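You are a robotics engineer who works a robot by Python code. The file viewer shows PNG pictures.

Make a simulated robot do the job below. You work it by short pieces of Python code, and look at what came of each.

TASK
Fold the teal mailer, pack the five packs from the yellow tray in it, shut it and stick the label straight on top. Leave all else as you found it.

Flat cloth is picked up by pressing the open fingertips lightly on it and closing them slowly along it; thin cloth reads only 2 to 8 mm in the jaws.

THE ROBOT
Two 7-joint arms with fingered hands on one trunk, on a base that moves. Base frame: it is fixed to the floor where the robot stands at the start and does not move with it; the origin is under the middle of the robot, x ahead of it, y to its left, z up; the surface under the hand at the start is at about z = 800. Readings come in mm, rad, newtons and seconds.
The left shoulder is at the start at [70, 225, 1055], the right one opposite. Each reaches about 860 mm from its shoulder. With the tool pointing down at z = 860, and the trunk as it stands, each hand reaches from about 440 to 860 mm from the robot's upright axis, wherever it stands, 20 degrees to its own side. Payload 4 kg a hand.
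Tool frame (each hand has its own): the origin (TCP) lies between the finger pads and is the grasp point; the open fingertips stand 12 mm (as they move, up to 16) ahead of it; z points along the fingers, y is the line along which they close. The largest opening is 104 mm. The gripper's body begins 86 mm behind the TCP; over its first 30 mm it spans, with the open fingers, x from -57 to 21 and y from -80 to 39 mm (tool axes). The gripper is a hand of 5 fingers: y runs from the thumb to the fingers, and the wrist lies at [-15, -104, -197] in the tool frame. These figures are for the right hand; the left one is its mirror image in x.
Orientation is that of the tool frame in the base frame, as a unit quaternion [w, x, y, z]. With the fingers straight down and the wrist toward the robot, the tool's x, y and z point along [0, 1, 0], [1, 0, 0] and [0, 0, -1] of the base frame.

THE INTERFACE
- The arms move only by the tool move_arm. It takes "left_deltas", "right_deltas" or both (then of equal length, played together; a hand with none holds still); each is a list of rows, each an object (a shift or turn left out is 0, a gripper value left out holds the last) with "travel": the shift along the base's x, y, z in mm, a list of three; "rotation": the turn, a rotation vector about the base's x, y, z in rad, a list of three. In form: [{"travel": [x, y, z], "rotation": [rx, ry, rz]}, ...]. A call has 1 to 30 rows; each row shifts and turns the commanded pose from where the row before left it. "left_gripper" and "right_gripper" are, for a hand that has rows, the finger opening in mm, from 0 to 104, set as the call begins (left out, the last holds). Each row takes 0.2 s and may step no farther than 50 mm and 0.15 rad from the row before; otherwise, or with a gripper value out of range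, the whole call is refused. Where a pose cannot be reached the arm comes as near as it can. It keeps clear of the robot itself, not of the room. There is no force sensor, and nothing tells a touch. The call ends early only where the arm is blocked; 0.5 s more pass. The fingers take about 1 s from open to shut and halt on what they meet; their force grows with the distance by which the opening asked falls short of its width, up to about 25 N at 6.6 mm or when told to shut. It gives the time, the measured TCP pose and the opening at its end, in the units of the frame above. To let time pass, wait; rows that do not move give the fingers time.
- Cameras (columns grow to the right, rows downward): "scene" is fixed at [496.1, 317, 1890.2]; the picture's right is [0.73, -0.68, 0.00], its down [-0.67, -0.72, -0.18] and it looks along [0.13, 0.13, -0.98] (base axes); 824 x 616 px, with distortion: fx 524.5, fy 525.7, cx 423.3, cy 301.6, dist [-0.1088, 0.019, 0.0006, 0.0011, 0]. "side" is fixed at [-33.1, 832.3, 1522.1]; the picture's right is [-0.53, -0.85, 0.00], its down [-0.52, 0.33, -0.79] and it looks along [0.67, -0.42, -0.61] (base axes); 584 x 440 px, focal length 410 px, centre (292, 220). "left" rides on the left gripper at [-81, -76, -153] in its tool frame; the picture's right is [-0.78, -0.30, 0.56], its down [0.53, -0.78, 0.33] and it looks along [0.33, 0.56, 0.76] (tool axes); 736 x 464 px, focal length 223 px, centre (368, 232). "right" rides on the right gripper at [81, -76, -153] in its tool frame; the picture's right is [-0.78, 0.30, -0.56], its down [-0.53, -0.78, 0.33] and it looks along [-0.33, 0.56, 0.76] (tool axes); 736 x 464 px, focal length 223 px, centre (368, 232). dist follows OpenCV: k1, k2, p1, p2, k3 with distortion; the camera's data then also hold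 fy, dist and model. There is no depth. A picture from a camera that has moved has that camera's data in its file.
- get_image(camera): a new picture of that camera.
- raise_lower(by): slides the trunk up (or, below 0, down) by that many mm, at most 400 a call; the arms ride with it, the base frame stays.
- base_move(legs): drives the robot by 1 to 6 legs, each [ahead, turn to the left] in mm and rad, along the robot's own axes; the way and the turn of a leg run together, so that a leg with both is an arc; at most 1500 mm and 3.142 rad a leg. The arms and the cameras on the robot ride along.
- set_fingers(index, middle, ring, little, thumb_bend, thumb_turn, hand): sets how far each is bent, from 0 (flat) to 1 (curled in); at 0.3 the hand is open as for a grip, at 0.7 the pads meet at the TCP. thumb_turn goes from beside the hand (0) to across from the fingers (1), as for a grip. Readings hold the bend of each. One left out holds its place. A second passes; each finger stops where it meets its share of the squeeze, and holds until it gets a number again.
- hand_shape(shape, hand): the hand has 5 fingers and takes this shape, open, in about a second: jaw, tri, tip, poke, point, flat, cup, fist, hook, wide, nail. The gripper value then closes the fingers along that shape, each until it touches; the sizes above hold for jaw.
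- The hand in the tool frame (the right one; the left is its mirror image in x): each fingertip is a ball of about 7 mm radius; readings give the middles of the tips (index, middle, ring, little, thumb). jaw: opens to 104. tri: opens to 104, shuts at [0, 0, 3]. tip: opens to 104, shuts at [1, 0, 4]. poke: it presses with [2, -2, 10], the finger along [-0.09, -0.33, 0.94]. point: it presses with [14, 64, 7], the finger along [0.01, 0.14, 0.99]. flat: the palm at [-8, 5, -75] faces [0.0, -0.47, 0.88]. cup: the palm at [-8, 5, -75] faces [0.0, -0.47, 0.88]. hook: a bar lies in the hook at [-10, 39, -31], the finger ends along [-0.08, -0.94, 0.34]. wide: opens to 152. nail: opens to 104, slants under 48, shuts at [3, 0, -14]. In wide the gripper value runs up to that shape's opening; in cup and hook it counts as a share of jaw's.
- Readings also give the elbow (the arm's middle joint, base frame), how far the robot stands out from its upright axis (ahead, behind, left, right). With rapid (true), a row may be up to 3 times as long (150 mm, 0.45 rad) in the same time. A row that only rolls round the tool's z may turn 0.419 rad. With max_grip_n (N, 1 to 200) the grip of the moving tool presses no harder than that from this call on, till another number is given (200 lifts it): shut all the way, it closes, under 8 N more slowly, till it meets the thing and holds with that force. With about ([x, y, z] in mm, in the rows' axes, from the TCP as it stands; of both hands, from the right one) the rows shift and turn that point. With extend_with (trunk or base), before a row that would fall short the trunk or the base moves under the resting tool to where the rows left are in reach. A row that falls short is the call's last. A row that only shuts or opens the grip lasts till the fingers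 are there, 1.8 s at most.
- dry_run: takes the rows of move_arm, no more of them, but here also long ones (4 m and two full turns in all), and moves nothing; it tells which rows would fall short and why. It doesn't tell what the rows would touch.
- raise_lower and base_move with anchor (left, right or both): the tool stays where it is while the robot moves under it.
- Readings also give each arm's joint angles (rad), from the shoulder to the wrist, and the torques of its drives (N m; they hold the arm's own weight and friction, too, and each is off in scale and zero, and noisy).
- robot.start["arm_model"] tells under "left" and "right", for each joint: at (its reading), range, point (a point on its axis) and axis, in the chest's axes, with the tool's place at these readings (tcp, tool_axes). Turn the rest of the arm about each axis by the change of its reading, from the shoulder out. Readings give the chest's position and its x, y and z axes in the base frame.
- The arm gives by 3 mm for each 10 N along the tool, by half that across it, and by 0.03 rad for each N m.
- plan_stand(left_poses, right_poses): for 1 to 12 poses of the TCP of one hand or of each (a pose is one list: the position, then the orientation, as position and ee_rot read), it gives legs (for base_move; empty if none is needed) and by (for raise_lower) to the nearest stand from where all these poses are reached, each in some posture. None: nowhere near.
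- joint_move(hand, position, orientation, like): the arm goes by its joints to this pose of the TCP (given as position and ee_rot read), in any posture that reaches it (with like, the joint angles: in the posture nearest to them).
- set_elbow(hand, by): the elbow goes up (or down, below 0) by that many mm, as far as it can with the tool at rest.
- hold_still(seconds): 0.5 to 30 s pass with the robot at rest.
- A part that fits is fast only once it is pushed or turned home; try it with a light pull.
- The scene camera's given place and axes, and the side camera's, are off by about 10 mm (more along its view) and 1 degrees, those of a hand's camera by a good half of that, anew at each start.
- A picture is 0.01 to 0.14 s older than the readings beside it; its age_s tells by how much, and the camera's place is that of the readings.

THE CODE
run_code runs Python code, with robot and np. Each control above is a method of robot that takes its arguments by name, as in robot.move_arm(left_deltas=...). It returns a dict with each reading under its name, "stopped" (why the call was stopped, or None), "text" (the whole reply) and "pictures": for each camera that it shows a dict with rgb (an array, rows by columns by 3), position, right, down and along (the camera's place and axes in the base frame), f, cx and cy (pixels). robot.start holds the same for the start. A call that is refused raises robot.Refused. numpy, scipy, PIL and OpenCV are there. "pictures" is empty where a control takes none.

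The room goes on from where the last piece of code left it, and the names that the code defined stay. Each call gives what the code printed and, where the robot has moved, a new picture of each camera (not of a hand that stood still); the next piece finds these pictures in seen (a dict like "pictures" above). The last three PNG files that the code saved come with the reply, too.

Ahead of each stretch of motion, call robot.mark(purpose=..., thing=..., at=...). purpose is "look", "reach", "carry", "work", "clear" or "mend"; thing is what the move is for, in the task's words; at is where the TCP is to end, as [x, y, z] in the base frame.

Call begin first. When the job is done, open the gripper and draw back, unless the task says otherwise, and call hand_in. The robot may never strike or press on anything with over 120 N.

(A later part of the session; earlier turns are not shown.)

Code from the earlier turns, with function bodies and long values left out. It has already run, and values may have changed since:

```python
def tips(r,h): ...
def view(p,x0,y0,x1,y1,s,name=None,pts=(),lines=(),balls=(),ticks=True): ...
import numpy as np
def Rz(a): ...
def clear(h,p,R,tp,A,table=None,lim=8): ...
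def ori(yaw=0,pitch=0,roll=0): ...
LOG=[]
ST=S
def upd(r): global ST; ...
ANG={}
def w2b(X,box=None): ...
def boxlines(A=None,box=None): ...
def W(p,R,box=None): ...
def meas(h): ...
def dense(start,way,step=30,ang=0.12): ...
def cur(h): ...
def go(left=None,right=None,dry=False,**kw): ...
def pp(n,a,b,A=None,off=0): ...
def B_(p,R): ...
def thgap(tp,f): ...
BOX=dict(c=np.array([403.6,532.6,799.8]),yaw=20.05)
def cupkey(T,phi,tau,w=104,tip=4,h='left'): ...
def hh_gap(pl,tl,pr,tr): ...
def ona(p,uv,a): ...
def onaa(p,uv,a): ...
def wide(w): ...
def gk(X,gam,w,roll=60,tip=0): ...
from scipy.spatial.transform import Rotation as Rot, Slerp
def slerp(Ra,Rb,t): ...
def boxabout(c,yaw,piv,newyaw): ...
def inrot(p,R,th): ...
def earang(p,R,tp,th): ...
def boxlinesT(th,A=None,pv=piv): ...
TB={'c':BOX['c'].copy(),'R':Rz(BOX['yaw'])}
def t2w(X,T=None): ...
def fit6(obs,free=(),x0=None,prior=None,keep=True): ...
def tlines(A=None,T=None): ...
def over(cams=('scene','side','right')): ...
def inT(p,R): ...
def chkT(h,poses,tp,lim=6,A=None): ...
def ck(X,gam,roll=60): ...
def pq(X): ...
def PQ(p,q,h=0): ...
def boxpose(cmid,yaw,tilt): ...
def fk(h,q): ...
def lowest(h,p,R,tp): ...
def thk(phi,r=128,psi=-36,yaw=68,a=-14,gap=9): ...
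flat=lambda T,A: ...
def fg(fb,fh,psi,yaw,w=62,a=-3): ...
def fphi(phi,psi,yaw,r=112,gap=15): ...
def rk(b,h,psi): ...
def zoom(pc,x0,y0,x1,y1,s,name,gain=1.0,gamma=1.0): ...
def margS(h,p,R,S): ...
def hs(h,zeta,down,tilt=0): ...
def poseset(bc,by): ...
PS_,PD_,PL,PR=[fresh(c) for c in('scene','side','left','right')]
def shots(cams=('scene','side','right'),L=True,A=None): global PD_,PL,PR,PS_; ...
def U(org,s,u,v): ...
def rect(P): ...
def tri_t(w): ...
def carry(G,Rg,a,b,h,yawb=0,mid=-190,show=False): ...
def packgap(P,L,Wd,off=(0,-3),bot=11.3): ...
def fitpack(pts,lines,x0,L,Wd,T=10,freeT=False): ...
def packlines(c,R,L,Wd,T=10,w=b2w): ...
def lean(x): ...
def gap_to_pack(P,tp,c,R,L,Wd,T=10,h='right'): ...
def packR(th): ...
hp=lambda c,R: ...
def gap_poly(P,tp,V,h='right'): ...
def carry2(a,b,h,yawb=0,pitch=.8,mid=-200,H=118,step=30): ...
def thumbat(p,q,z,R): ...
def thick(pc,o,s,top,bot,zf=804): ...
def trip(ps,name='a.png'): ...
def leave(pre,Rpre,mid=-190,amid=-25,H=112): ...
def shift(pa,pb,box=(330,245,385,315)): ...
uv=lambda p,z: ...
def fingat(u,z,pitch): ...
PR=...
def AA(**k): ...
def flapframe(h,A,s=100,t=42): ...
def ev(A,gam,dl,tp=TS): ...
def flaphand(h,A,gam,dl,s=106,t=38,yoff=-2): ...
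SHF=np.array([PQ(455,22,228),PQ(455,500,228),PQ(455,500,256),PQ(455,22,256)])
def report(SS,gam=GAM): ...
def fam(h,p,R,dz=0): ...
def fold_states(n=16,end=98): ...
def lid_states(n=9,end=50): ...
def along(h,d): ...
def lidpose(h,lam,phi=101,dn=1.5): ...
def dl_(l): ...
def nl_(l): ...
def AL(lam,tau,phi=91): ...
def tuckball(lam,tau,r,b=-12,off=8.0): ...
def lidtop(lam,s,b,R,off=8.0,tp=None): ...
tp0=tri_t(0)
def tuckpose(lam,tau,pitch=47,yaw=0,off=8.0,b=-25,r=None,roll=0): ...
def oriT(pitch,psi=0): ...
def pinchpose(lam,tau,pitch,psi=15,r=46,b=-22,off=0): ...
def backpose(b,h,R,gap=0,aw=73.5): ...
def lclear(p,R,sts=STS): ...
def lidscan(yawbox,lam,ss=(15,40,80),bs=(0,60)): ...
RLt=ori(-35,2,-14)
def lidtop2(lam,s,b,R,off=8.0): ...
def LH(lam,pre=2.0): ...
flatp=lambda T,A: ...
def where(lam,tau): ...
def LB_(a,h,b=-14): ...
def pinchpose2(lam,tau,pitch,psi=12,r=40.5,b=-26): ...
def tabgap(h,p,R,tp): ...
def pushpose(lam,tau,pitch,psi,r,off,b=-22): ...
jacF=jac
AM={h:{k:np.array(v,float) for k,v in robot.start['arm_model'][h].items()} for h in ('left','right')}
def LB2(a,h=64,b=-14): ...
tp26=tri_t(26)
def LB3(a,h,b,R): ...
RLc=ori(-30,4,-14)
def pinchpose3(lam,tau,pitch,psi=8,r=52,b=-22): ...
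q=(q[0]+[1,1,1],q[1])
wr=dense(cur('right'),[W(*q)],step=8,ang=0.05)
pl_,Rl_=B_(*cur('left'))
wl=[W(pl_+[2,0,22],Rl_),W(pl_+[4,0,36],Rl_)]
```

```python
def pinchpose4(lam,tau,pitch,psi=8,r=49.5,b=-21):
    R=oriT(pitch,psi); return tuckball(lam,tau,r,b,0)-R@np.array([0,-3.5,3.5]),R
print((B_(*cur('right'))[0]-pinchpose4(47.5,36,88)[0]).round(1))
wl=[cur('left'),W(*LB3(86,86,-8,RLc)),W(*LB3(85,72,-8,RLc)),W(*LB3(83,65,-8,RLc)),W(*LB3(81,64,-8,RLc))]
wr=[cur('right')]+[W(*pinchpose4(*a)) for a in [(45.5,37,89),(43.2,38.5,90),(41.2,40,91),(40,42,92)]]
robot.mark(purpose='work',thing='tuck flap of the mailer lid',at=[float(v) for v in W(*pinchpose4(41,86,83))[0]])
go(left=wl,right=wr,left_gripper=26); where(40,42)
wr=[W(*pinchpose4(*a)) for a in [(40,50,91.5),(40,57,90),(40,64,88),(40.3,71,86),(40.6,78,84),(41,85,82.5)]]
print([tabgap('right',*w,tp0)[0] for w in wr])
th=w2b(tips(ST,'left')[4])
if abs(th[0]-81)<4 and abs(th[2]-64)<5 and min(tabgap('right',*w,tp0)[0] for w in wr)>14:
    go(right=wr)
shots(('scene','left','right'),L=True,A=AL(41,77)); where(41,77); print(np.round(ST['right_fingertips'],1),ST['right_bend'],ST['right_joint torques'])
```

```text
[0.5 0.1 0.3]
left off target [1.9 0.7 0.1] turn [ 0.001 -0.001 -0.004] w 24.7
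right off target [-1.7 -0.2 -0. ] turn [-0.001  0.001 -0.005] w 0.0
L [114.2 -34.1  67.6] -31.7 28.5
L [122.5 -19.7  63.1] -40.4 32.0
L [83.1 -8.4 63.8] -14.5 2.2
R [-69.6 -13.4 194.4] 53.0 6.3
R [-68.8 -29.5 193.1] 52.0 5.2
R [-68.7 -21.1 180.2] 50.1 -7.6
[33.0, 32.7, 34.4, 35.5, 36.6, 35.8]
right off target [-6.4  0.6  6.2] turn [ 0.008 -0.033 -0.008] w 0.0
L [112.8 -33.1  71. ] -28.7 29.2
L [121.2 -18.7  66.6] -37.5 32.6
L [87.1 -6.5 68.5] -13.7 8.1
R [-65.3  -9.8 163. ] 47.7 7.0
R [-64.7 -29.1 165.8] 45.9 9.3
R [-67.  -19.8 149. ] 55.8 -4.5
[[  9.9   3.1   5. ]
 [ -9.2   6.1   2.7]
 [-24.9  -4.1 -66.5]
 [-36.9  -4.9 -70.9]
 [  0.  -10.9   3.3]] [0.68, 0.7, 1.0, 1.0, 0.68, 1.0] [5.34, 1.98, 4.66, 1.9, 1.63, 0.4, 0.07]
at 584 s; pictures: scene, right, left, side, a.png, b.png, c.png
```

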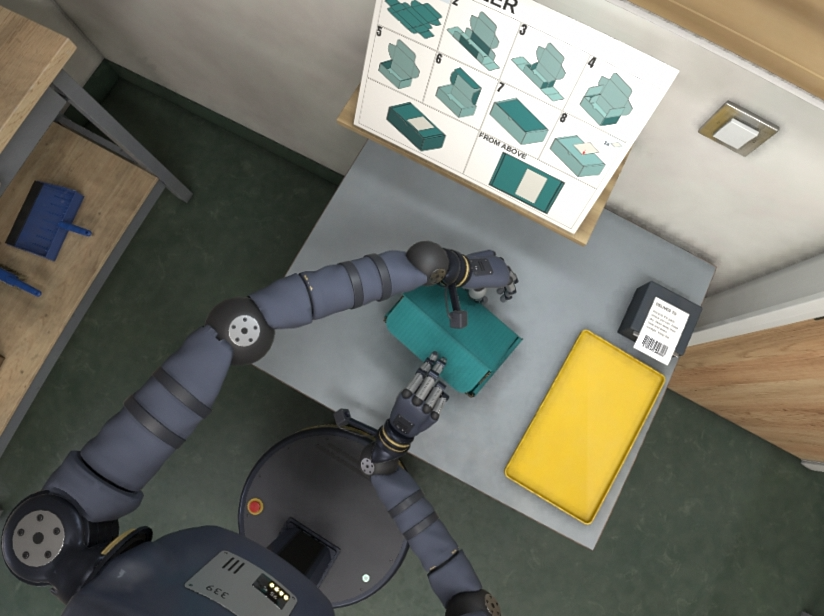

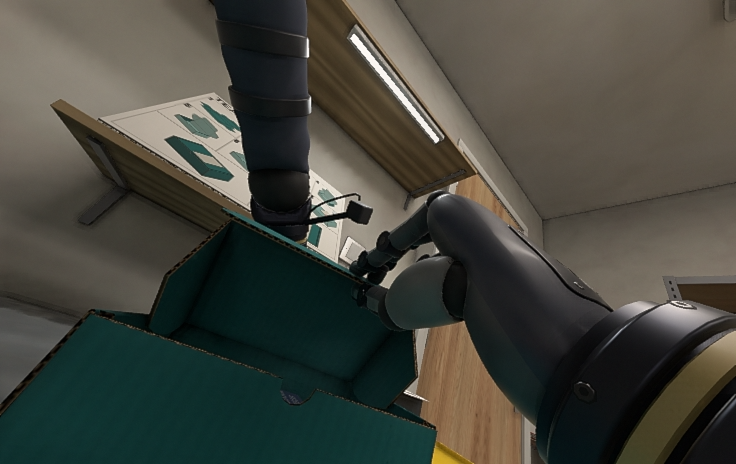

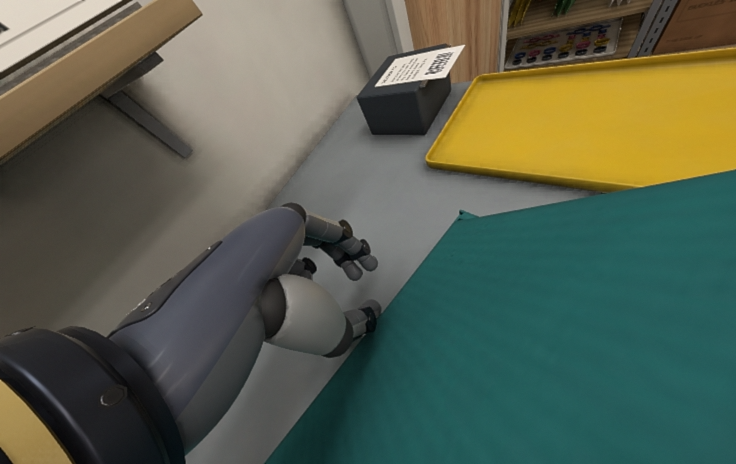

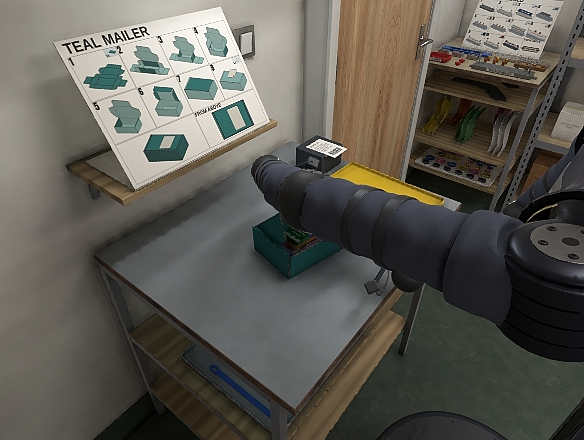

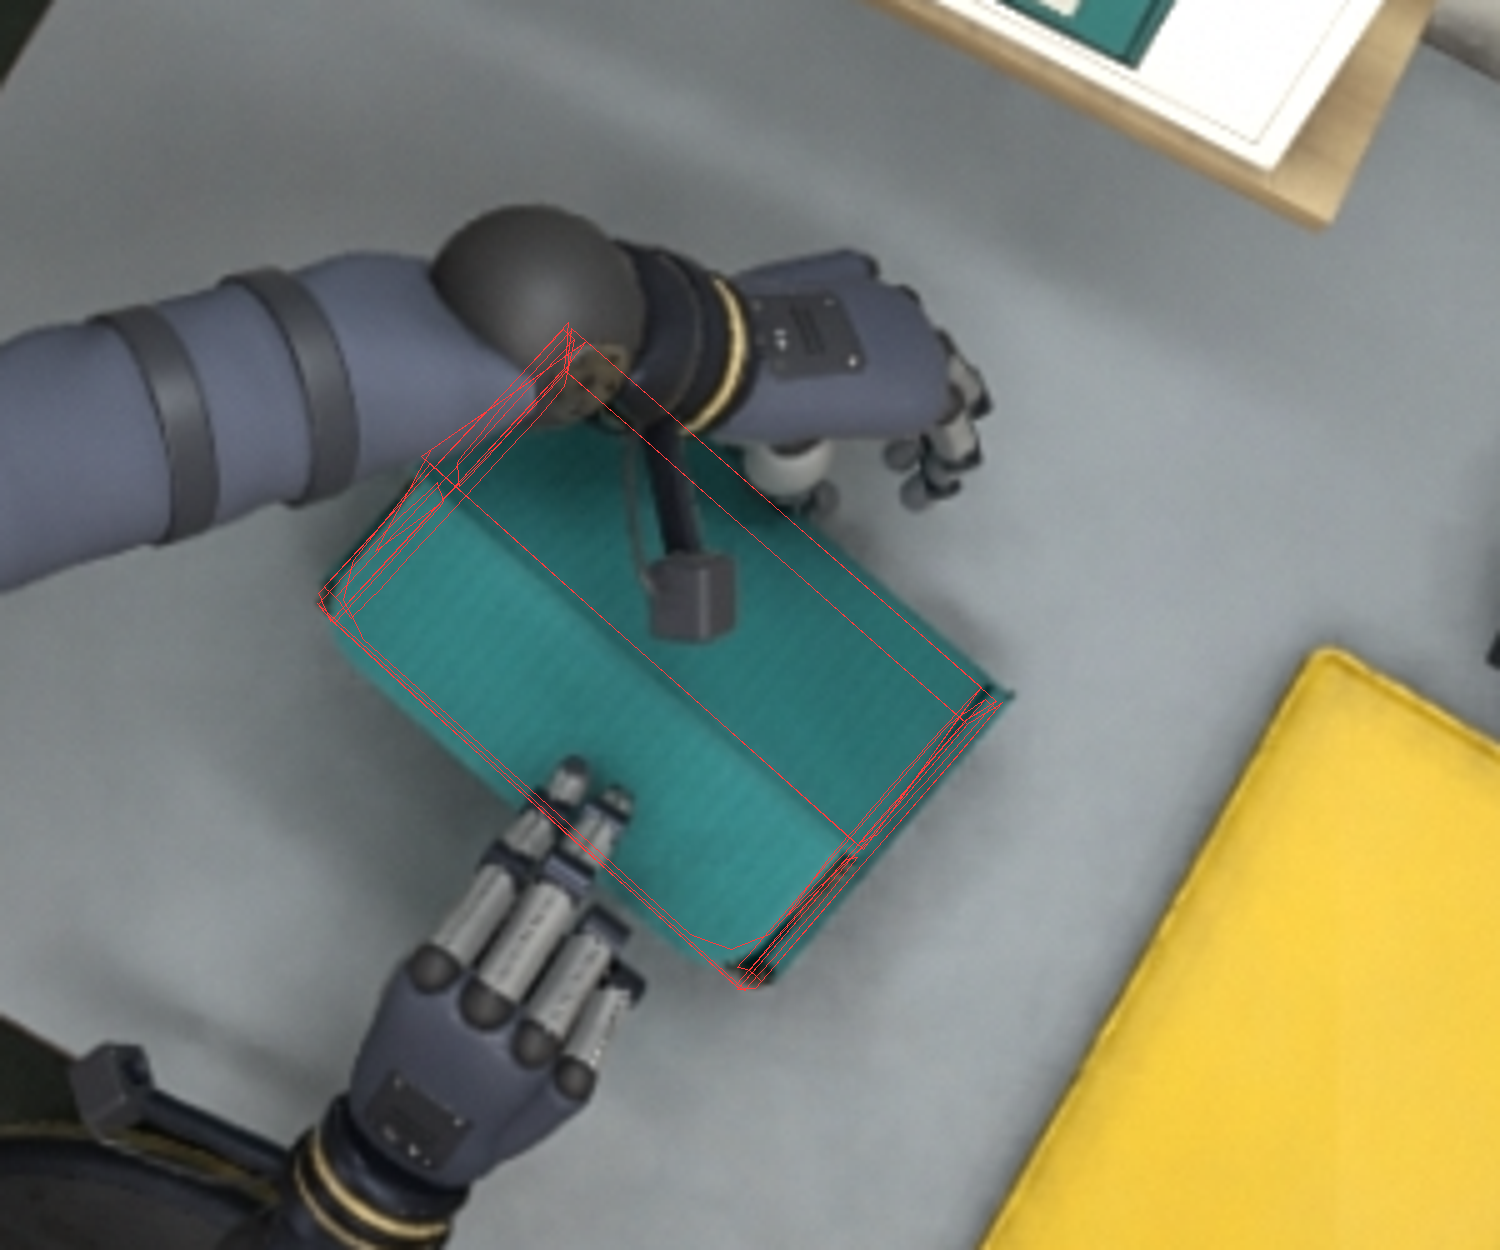

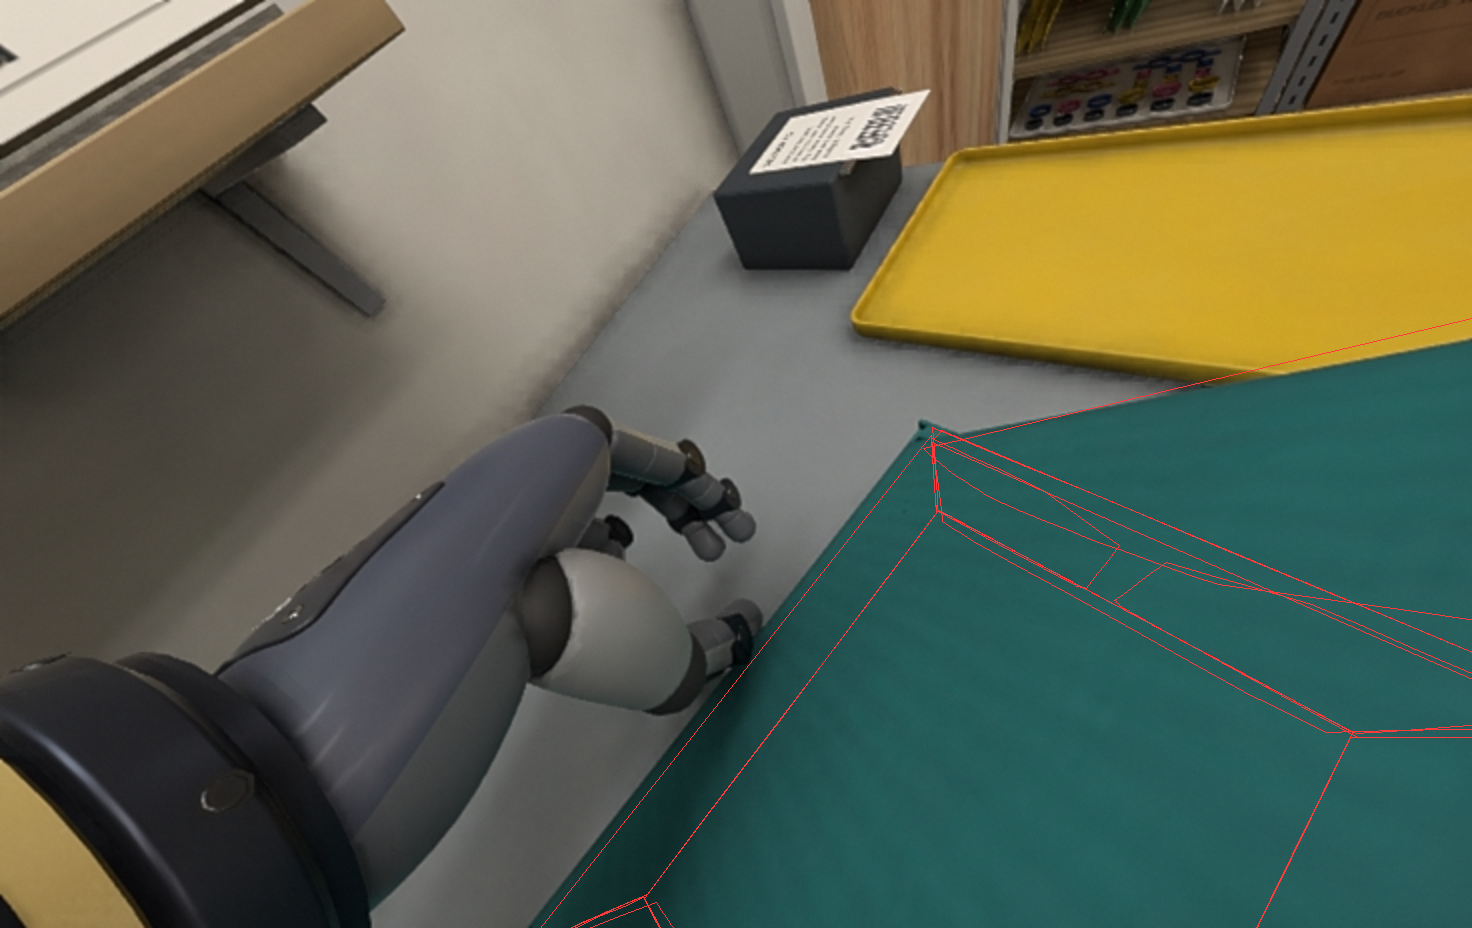

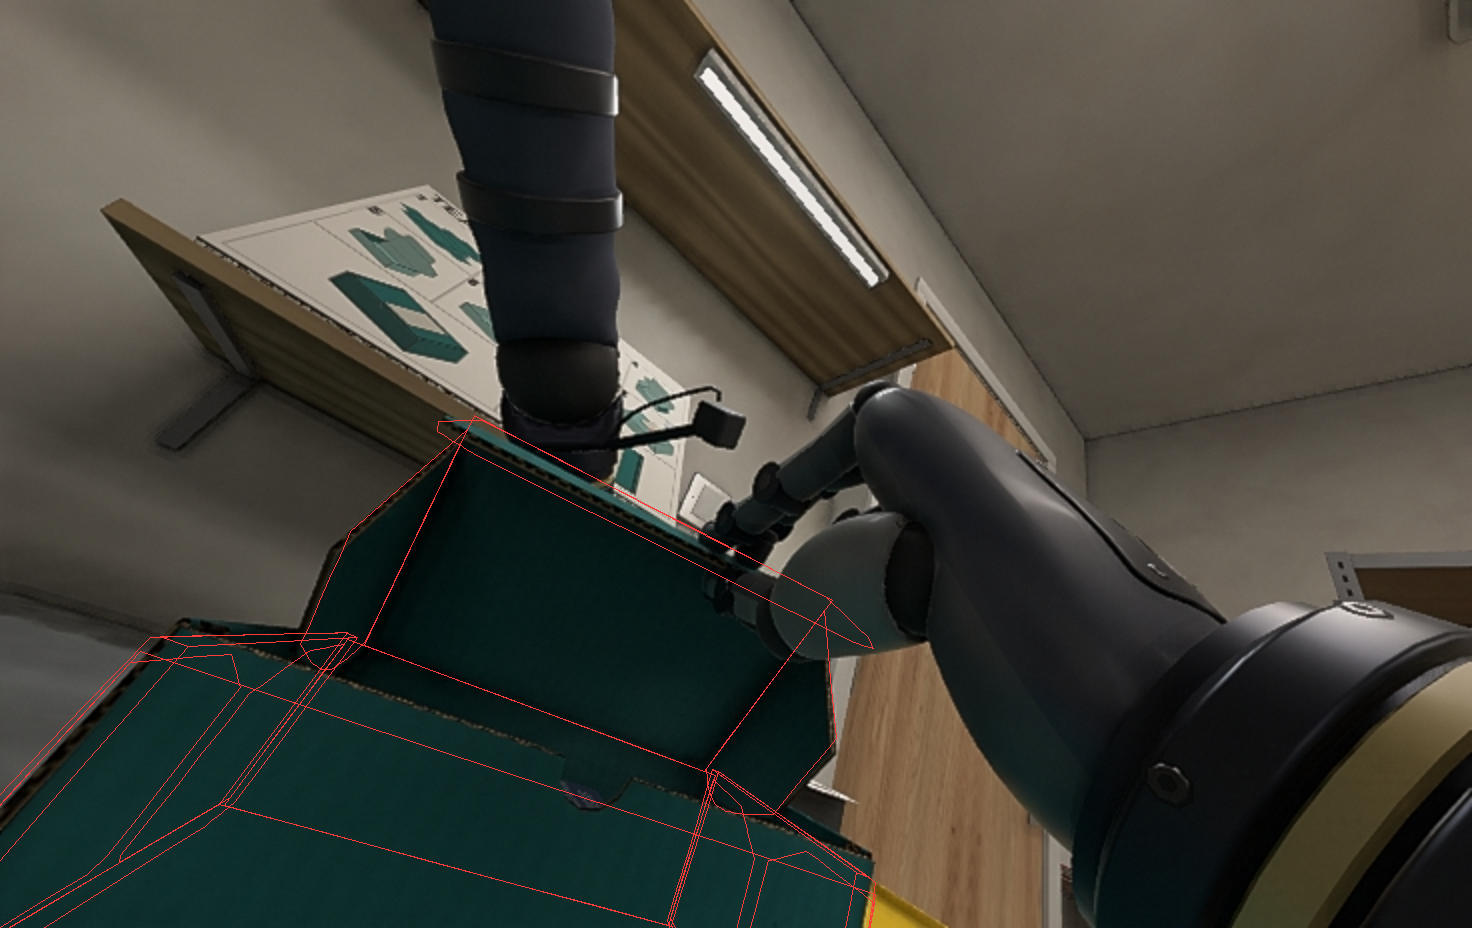

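```python
zoom(PR,0,190,460,464,3,'a.png',2.4,0.6); zoom(PD_,240,190,380,295,9,'c.png',1.3,0.75); zoom(PS_,370,270,540,410,8,'b.png',1.2,0.85)
```

```text
at 584 s; pictures: a.png, c.png, b.png
```

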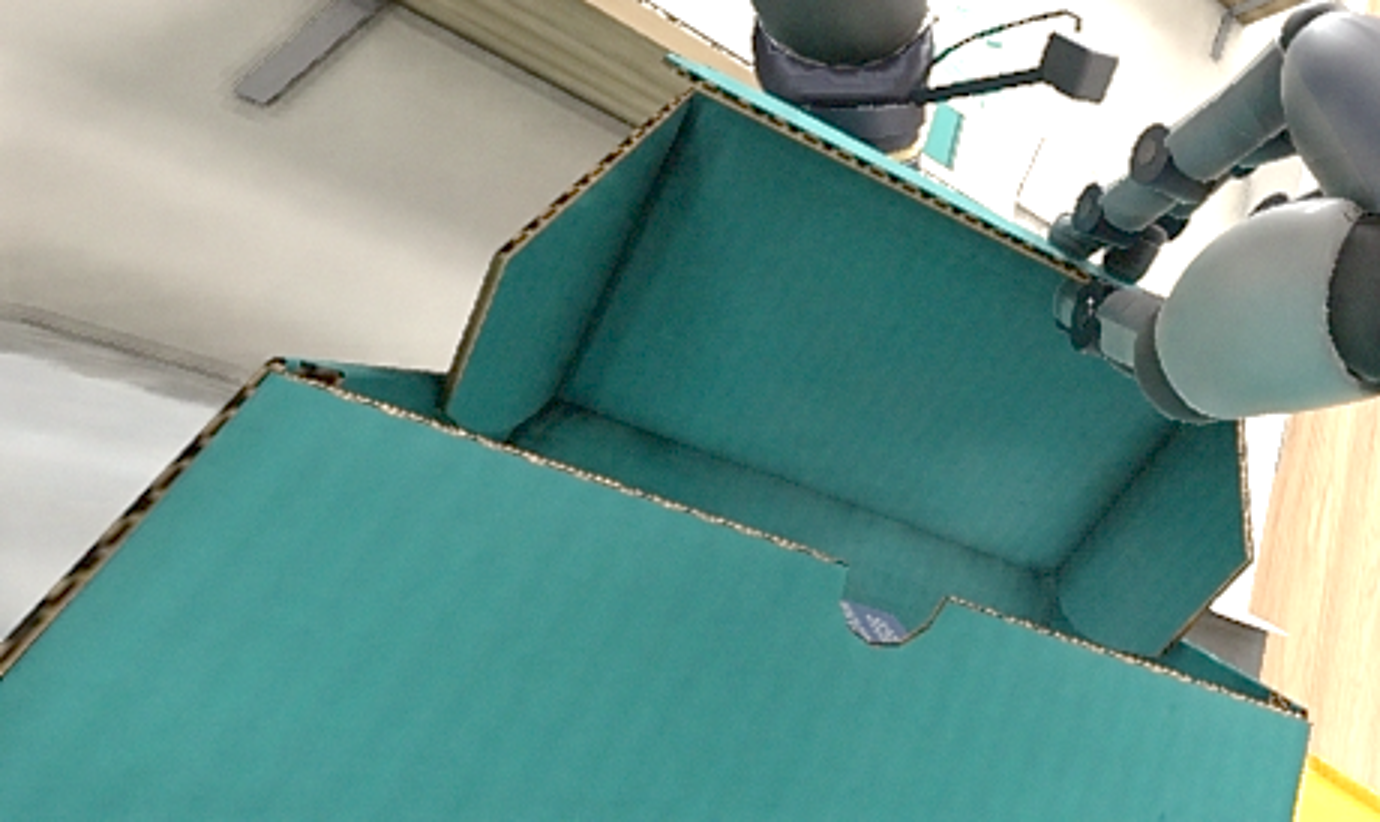

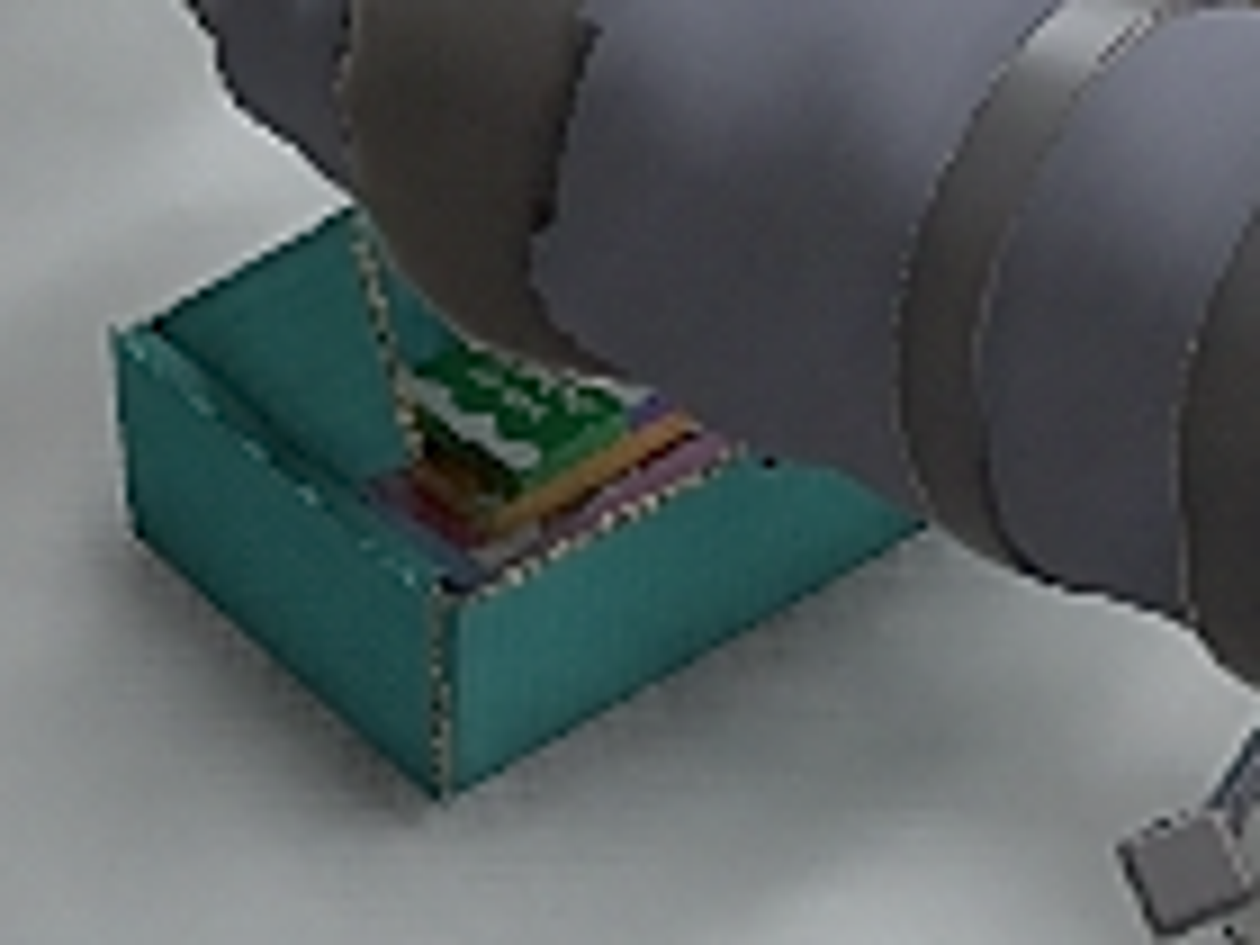

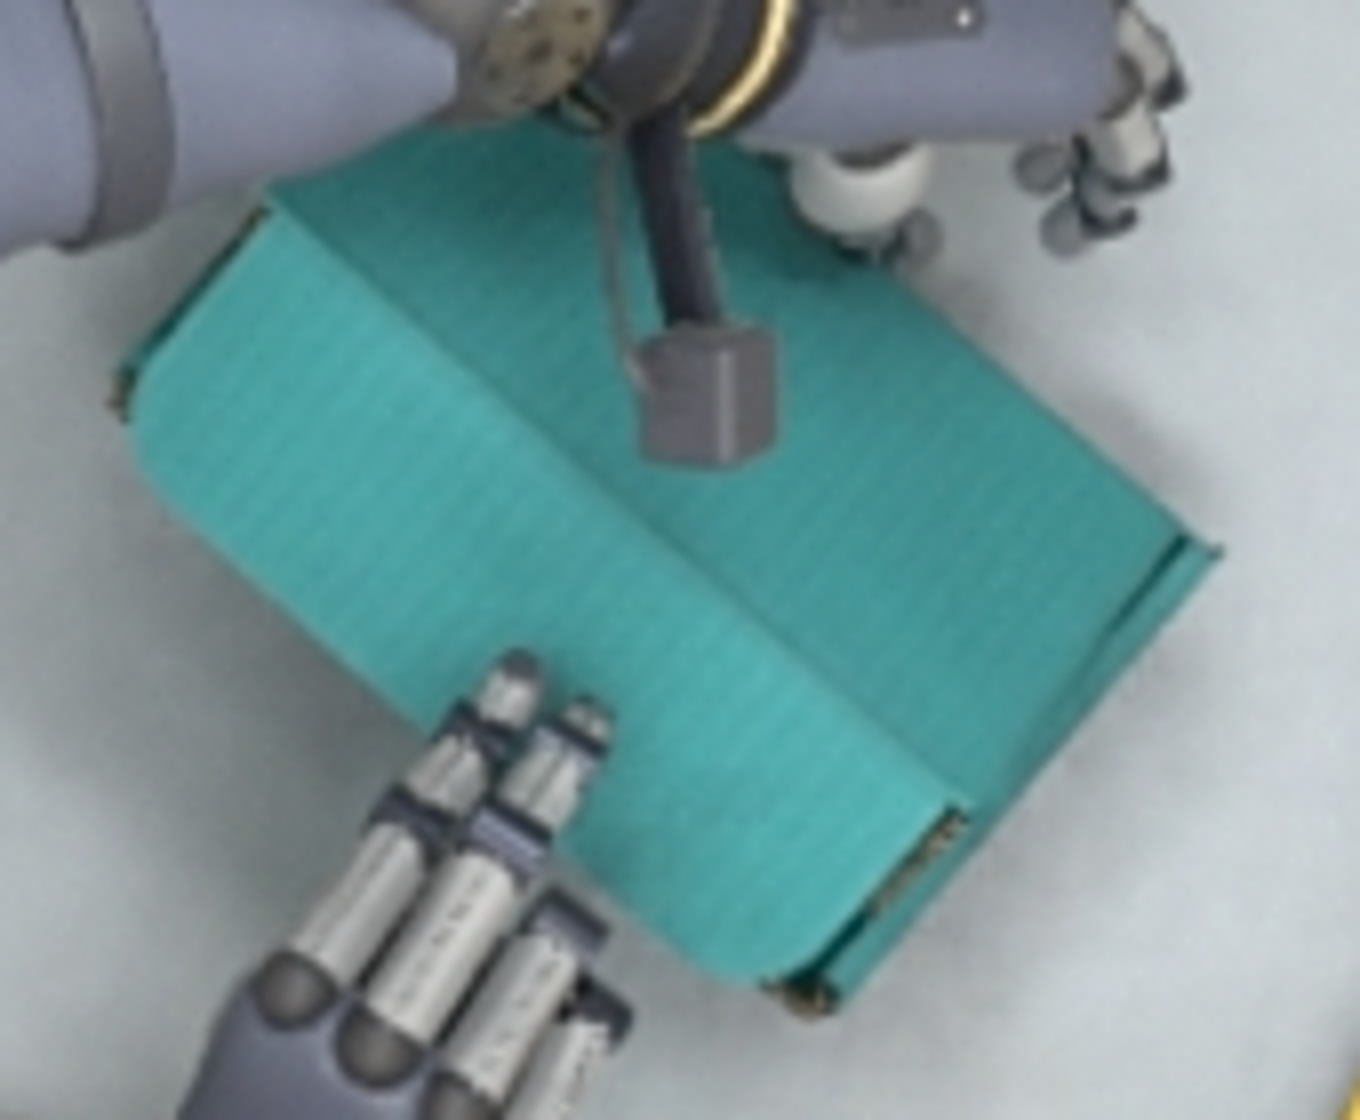

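```python
ANG.update(lid=42,tuck=70,B=90)
obs=[(PS_,(370,270),8,[('B',144.5,-110,1224,550),('F',-144.5,-110,822,1015),('F',-144.5,110,110,402),('lid',284.5,-102,972,808),('lid',284.5,102,264,190),('tuck',351,78,168,508),('tuck',351,-78,705,968)]),
(PL,(0,0),2,[('B',144.5,-110,921,421)]),
(PR,(0,190),3,[('F',-144.5,110,270,366),('F',-144.5,-110,1306,716),('tuck',351,78,700,88),('lid',144.5,102,558,398),('lid',144.5,-102,1056,574),('dL',255,166.5,500,255),('dR',255,-166.5,1250,562)]),
(PD_,(240,190),9,[('B',144.5,110,112,330),('B',72,110,130,532),('F',-72,110,442,802),('F',-144.5,110,445,598),('lid',284.5,102,356,206)])]
x=fit6(obs,free=('lid','tuck','B','F'),x0=[641,373,800,6,0,0],prior=lambda T,A:[0.5*(A['B']-90)]); print(x.round(1))
for c in [(72,110),(72,-110),(-72,110),(-72,-110)]: print(c,t2w(pp('floor',*c),TB).round(1))
for h in ('right','left'):
    J=jacF.__call__ if False else None
def wrench(h,i,j):
    M=AM[h]; r=LOG[i]; q=np.array(r[h+'_joint angles']); T=np.eye(4); P=[];Ax=[]
    for a,p,q0,qq in zip(M['axis'],M['point'],M['at'],q):
        P.append(T[:3,:3]@p+T[:3,3]); Ax.append(T[:3,:3]@a)
        Rj=Rot.from_rotvec(a*(qq-q0)).as_matrix(); Tj=np.eye(4); Tj[:3,:3]=Rj; Tj[:3,3]=p-Rj@p; T=T@Tj
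    tcp=T[:3,:3]@M['tcp']+T[:3,3]; Rb=Rz(np.degrees(0.29)-BOX['yaw'])
    J=np.array([Rb@np.cross(a,tcp-p)/1000 for a,p in zip(Ax,P)])
    return np.linalg.lstsq(J,np.array(r[h+'_joint torques'])-np.array(LOG[j][h+'_joint torques']),rcond=None)[0].round(1)
print(wrench('right',-1,-2),wrench('right',-1,-5),wrench('left',-1,-2))
```

```text
pose [ 6.390e+02  3.738e+02  8.053e+02  5.800e+00 -6.000e-01  1.800e+00] {'lid': 46.5, 'tuck': 66.1, 'B': 91.1, 'F': 87.7} res [2.1 1.5 2.2 1.9 1.2 3.1 3.4 2.2 1.5 0.9 1.2 3.3 0.2 6.9 1.3 2.2 2.4 1.1
 0.4 0.5]
[ 6.390e+02  3.738e+02  8.053e+02  5.800e+00 -6.000e-01  1.800e+00
  4.650e+01  6.610e+01  9.110e+01  8.770e+01]
(72, 110) [699.5 490.5 802.9]
(72, -110) [721.8 271.7 805.1]
(-72, 110) [556.3 476.  807.4]
(-72, -110) [578.6 257.1 809.6]
[ 10.8   3.2 -13.3] [ 12.7   2.9 -11.8] [-6.1 -0.5 -0.8]
at 584 s; pictures: none, as the robot has not moved
```

```python
wr=[cur('right')]*2+[W(*pinchpose4(*a)) for a in [(41.5,89,83),(42,93,83),(42.5,96,83)]]
print([tabgap('right',*w,tp0)[0] for w in wr])
robot.mark(purpose='work',thing='tuck flap of the mailer lid',at=[float(v) for v in wr[-1][0]])
go(right=wr,max_grip_n=4)
shots(('scene','left','right'),L=True,A=AL(45,82)); where(45,82); print(np.round(ST['right_fingertips'],1),ST['right_bend'],ST['right_joint torques'])
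```

```text
[35.8, 35.8, 29.8, 25.7, 22.6]
right off target [-7.8 -0.9  6.2] turn [ 0.006 -0.037 -0.012] w 0.0
L [115.9 -33.1  71.2] -32.7 29.4
L [124.2 -18.7  66.9] -41.6 32.2
L [86.3 -7.9 67.6] -14.3 6.0
R [-61.8 -11.  154.6] 38.6 6.6
R [-59.5 -29.4 158.3] 34.5 8.3
R [-62.7 -21.2 130.8] 53.6 -11.8
[[ 10.    5.2   5.3]
 [ -8.5   9.2   4.9]
 [-25.   -4.9 -62.7]
 [-36.4  -5.7 -69. ]
 [ -0.4 -18.5   5.1]] [0.67, 0.67, 1.0, 1.0, 0.7, 1.0] [5.83, 1.94, 5.45, 1.86, 1.87, 0.7, 0.09]
at 585 s; pictures: scene, right, side, a.png, b.png, c.png
```

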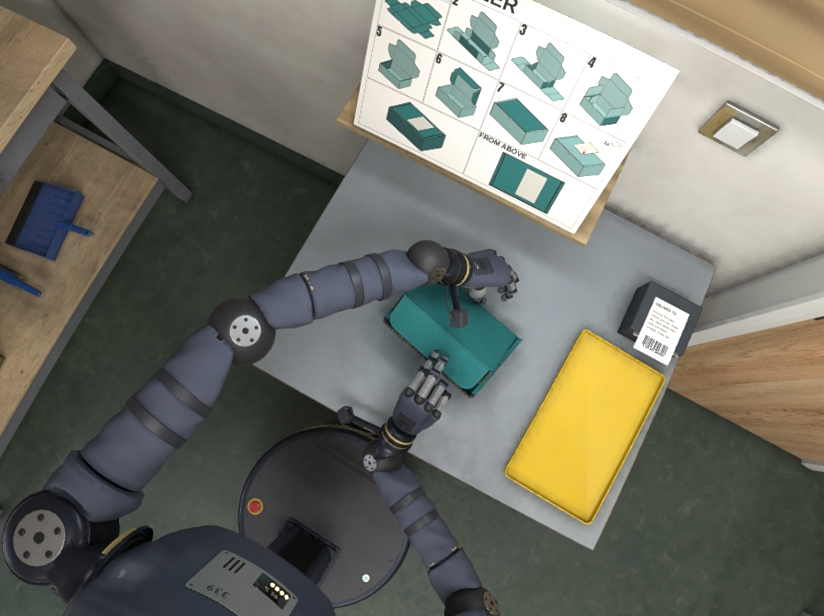

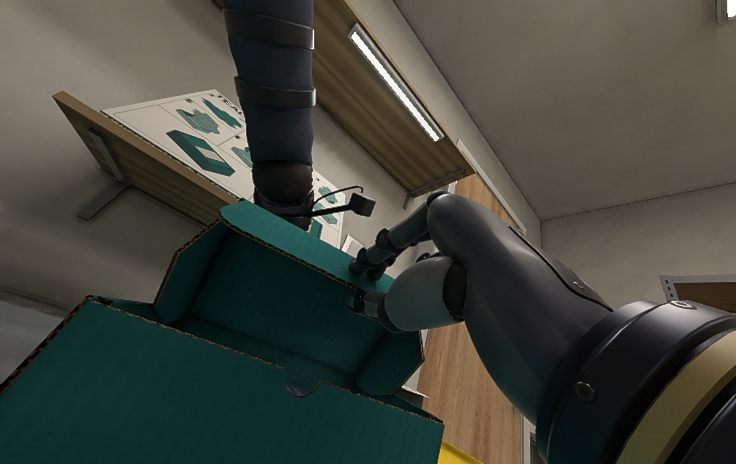

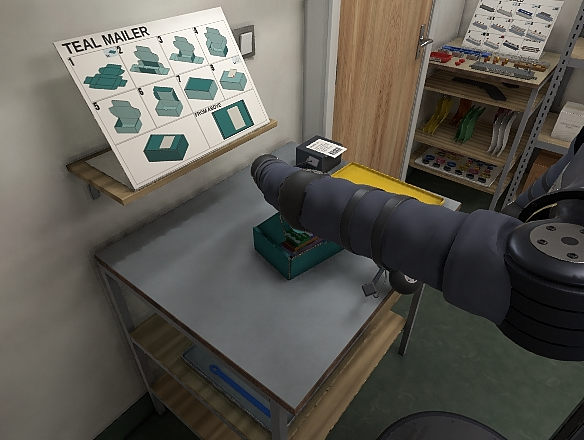

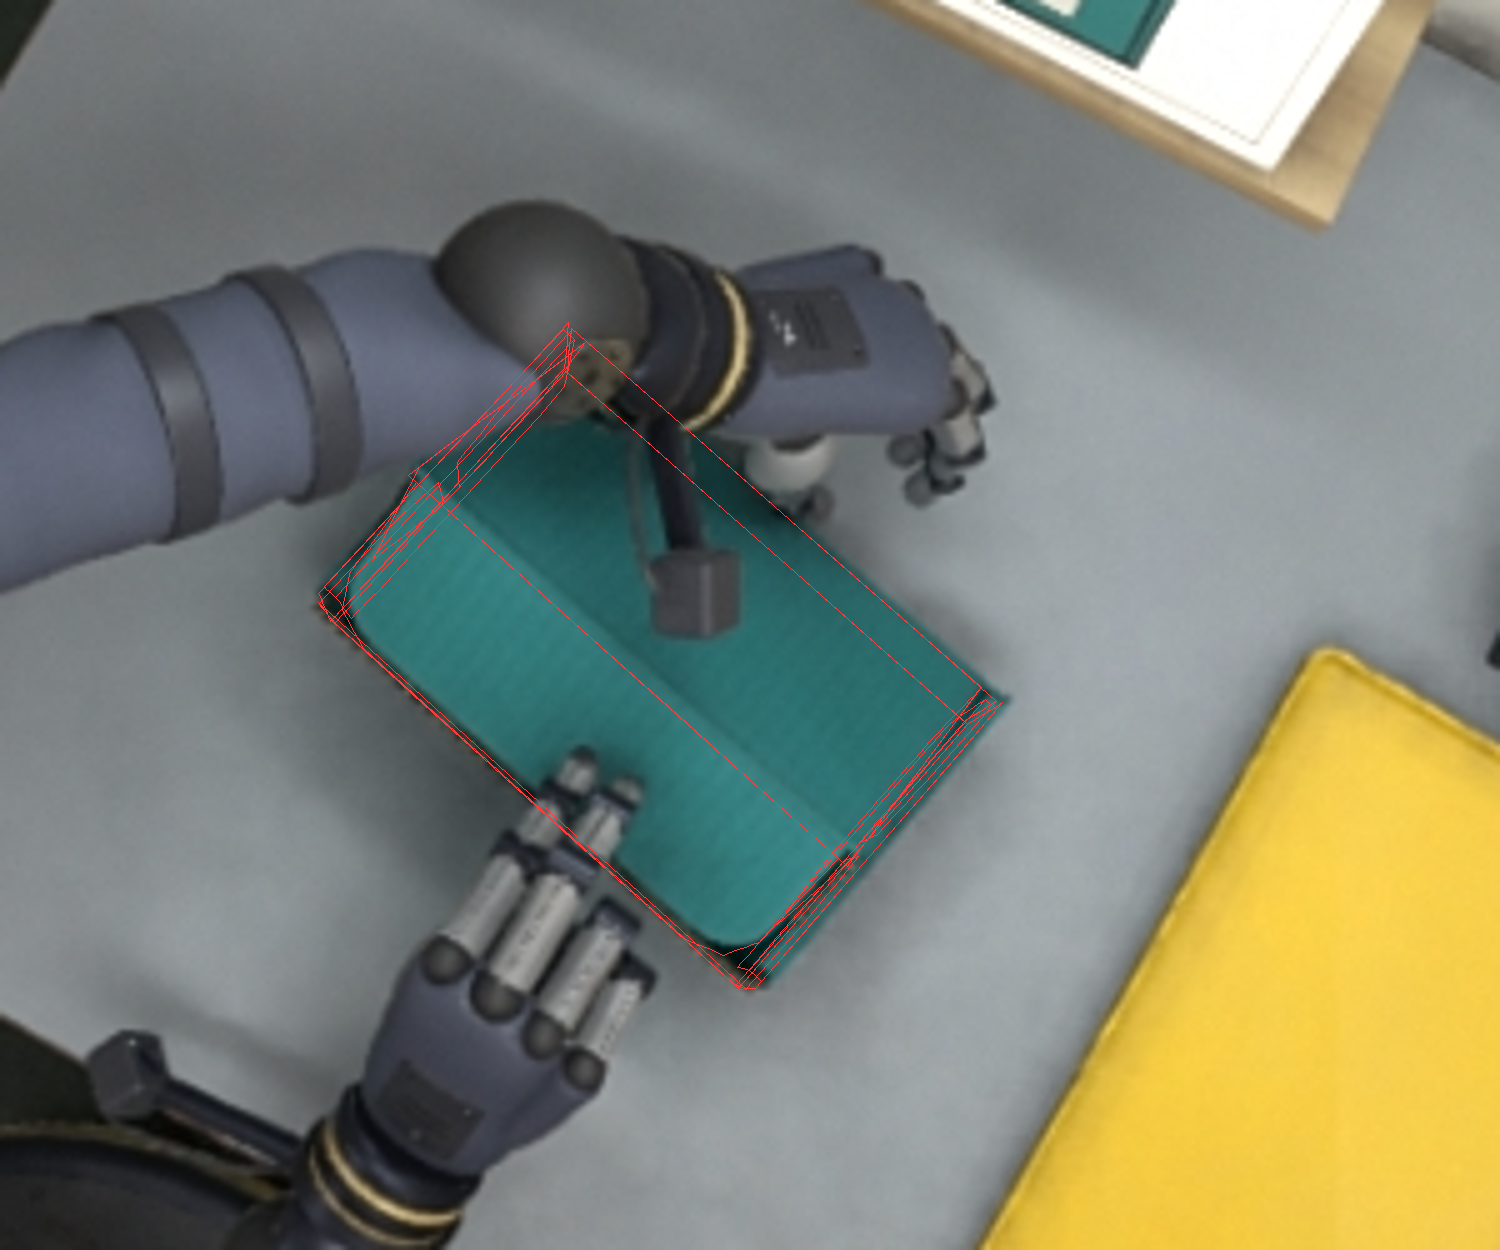

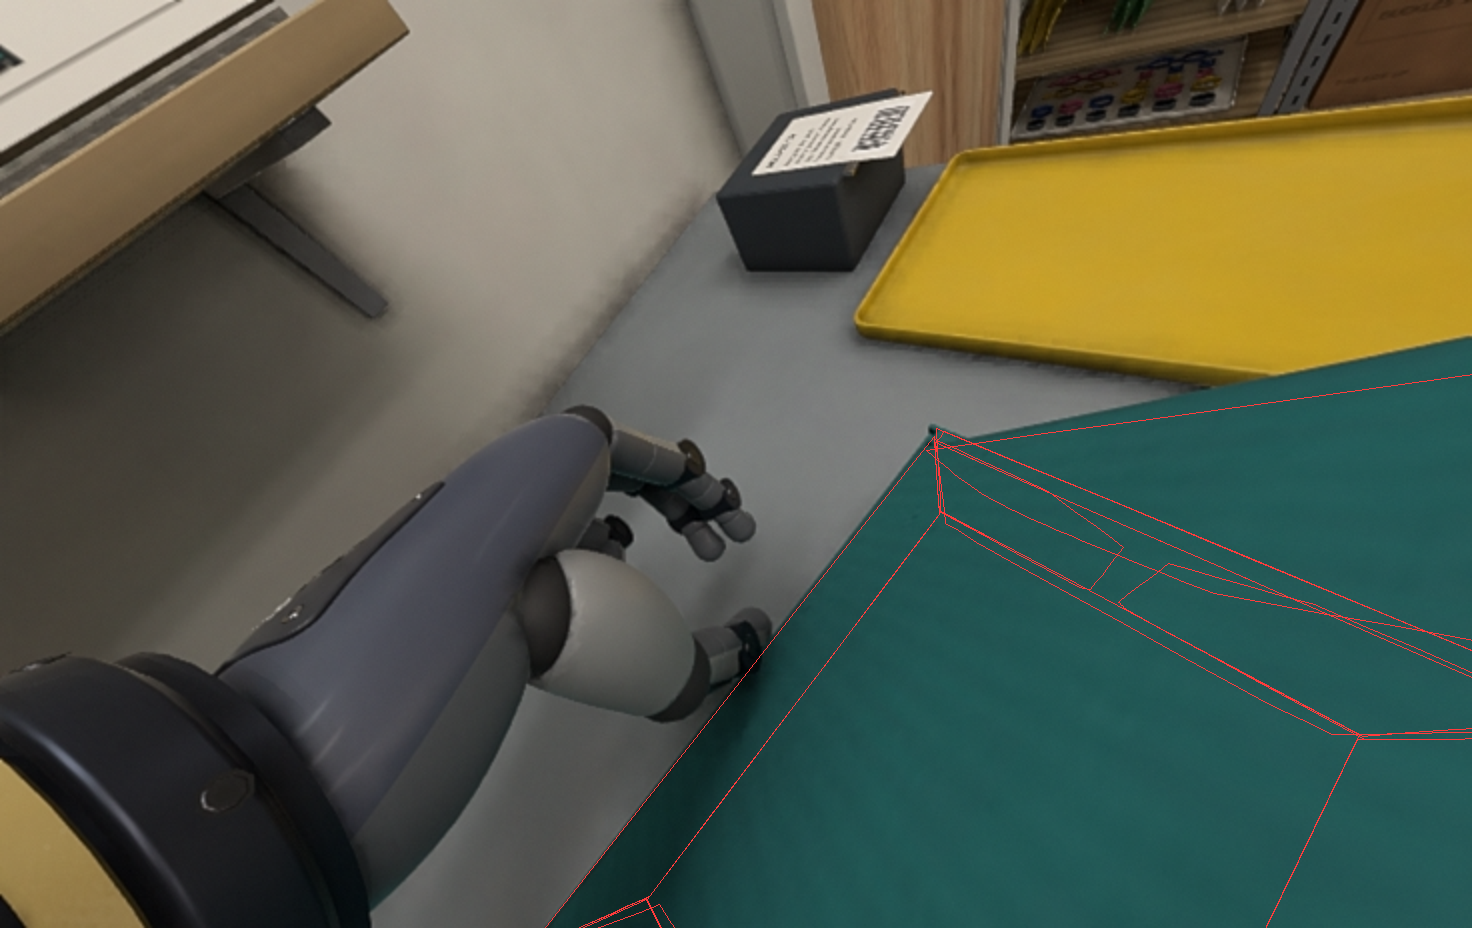

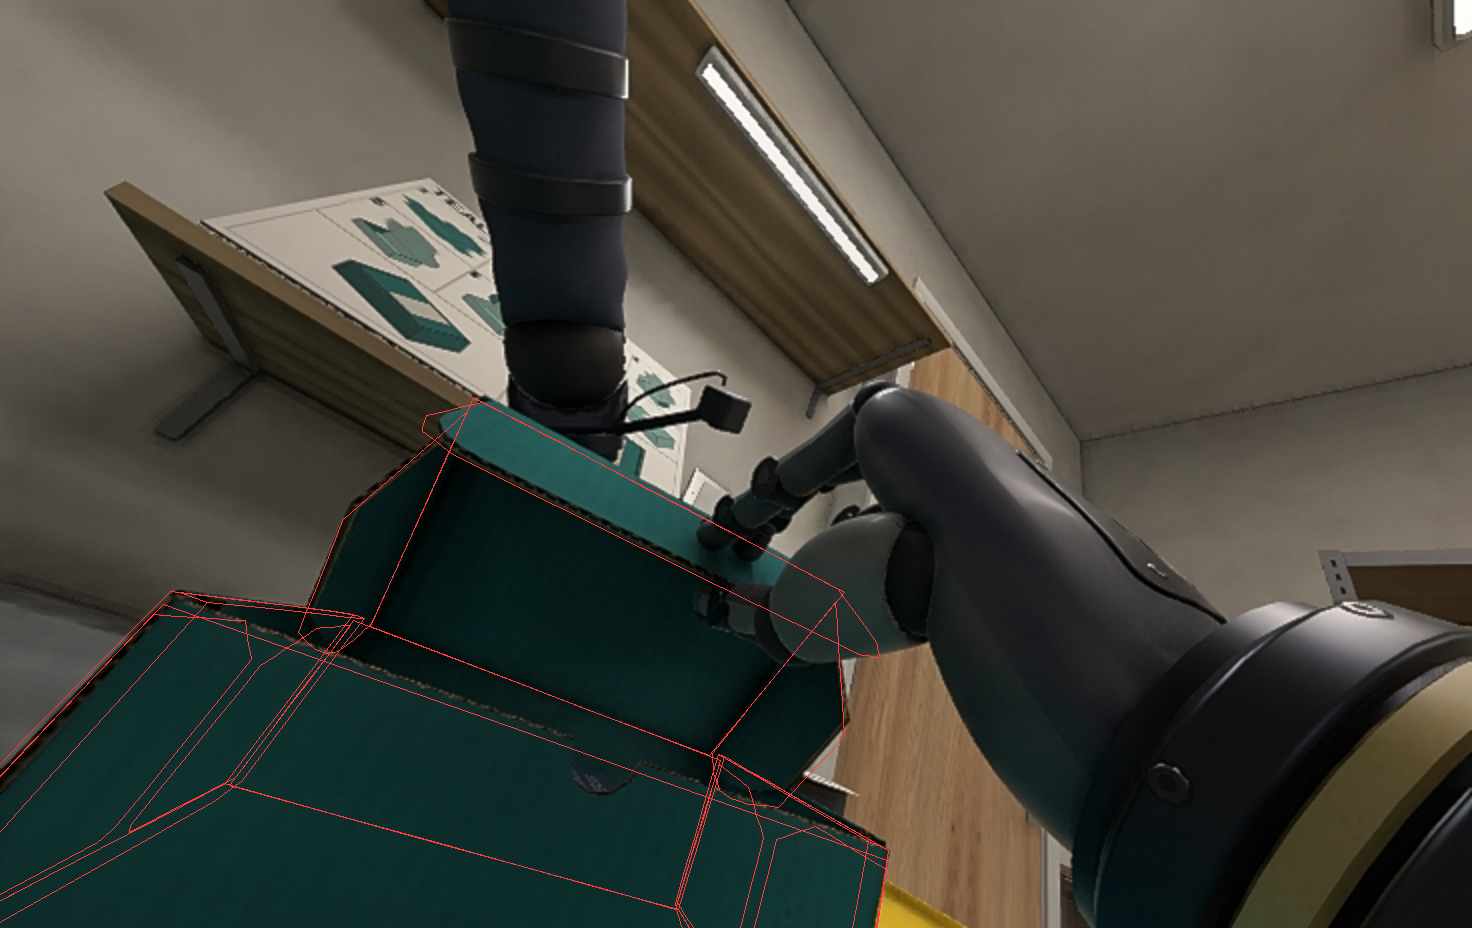

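```python
r=robot.set_fingers(thumb_bend=0.45,hand='right'); upd(r)
shots(('scene','left','right'),L=True,A=AL(43,92)); where(43,92); print(np.round(ST['right_fingertips'],1),ST['right_bend'],ST['right_joint torques'],(meas('right')[0]-cur('right')[0]).round(1))
```

```text
L [114.1 -34.   71. ] -30.5 29.0
L [122.3 -19.6  66.5] -39.4 32.1
L [77.9 -5.3 65.5] -9.9 -1.1
R [-56.7 -10.8 147.8] 43.3 3.6
R [-53.8 -28.3 154.3] 36.7 6.2
R [-60.8 -21.9 107.7] 74.6 -21.8
[[ 10.    5.2   5.3]
 [ -7.7  12.    5. ]
 [-25.   -4.9 -62.7]
 [-36.4  -5.7 -69. ]
 [ -1.2 -35.1   4.3]] [0.67, 0.65, 1.0, 1.0, 0.57, 1.0] [7.6, 0.45, 4.91, 7.14, -0.33, -0.09, 0.07] [-2.8 -0.2 -0.4]
at 586 s; pictures: scene, right, side, a.png, b.png, c.png
```

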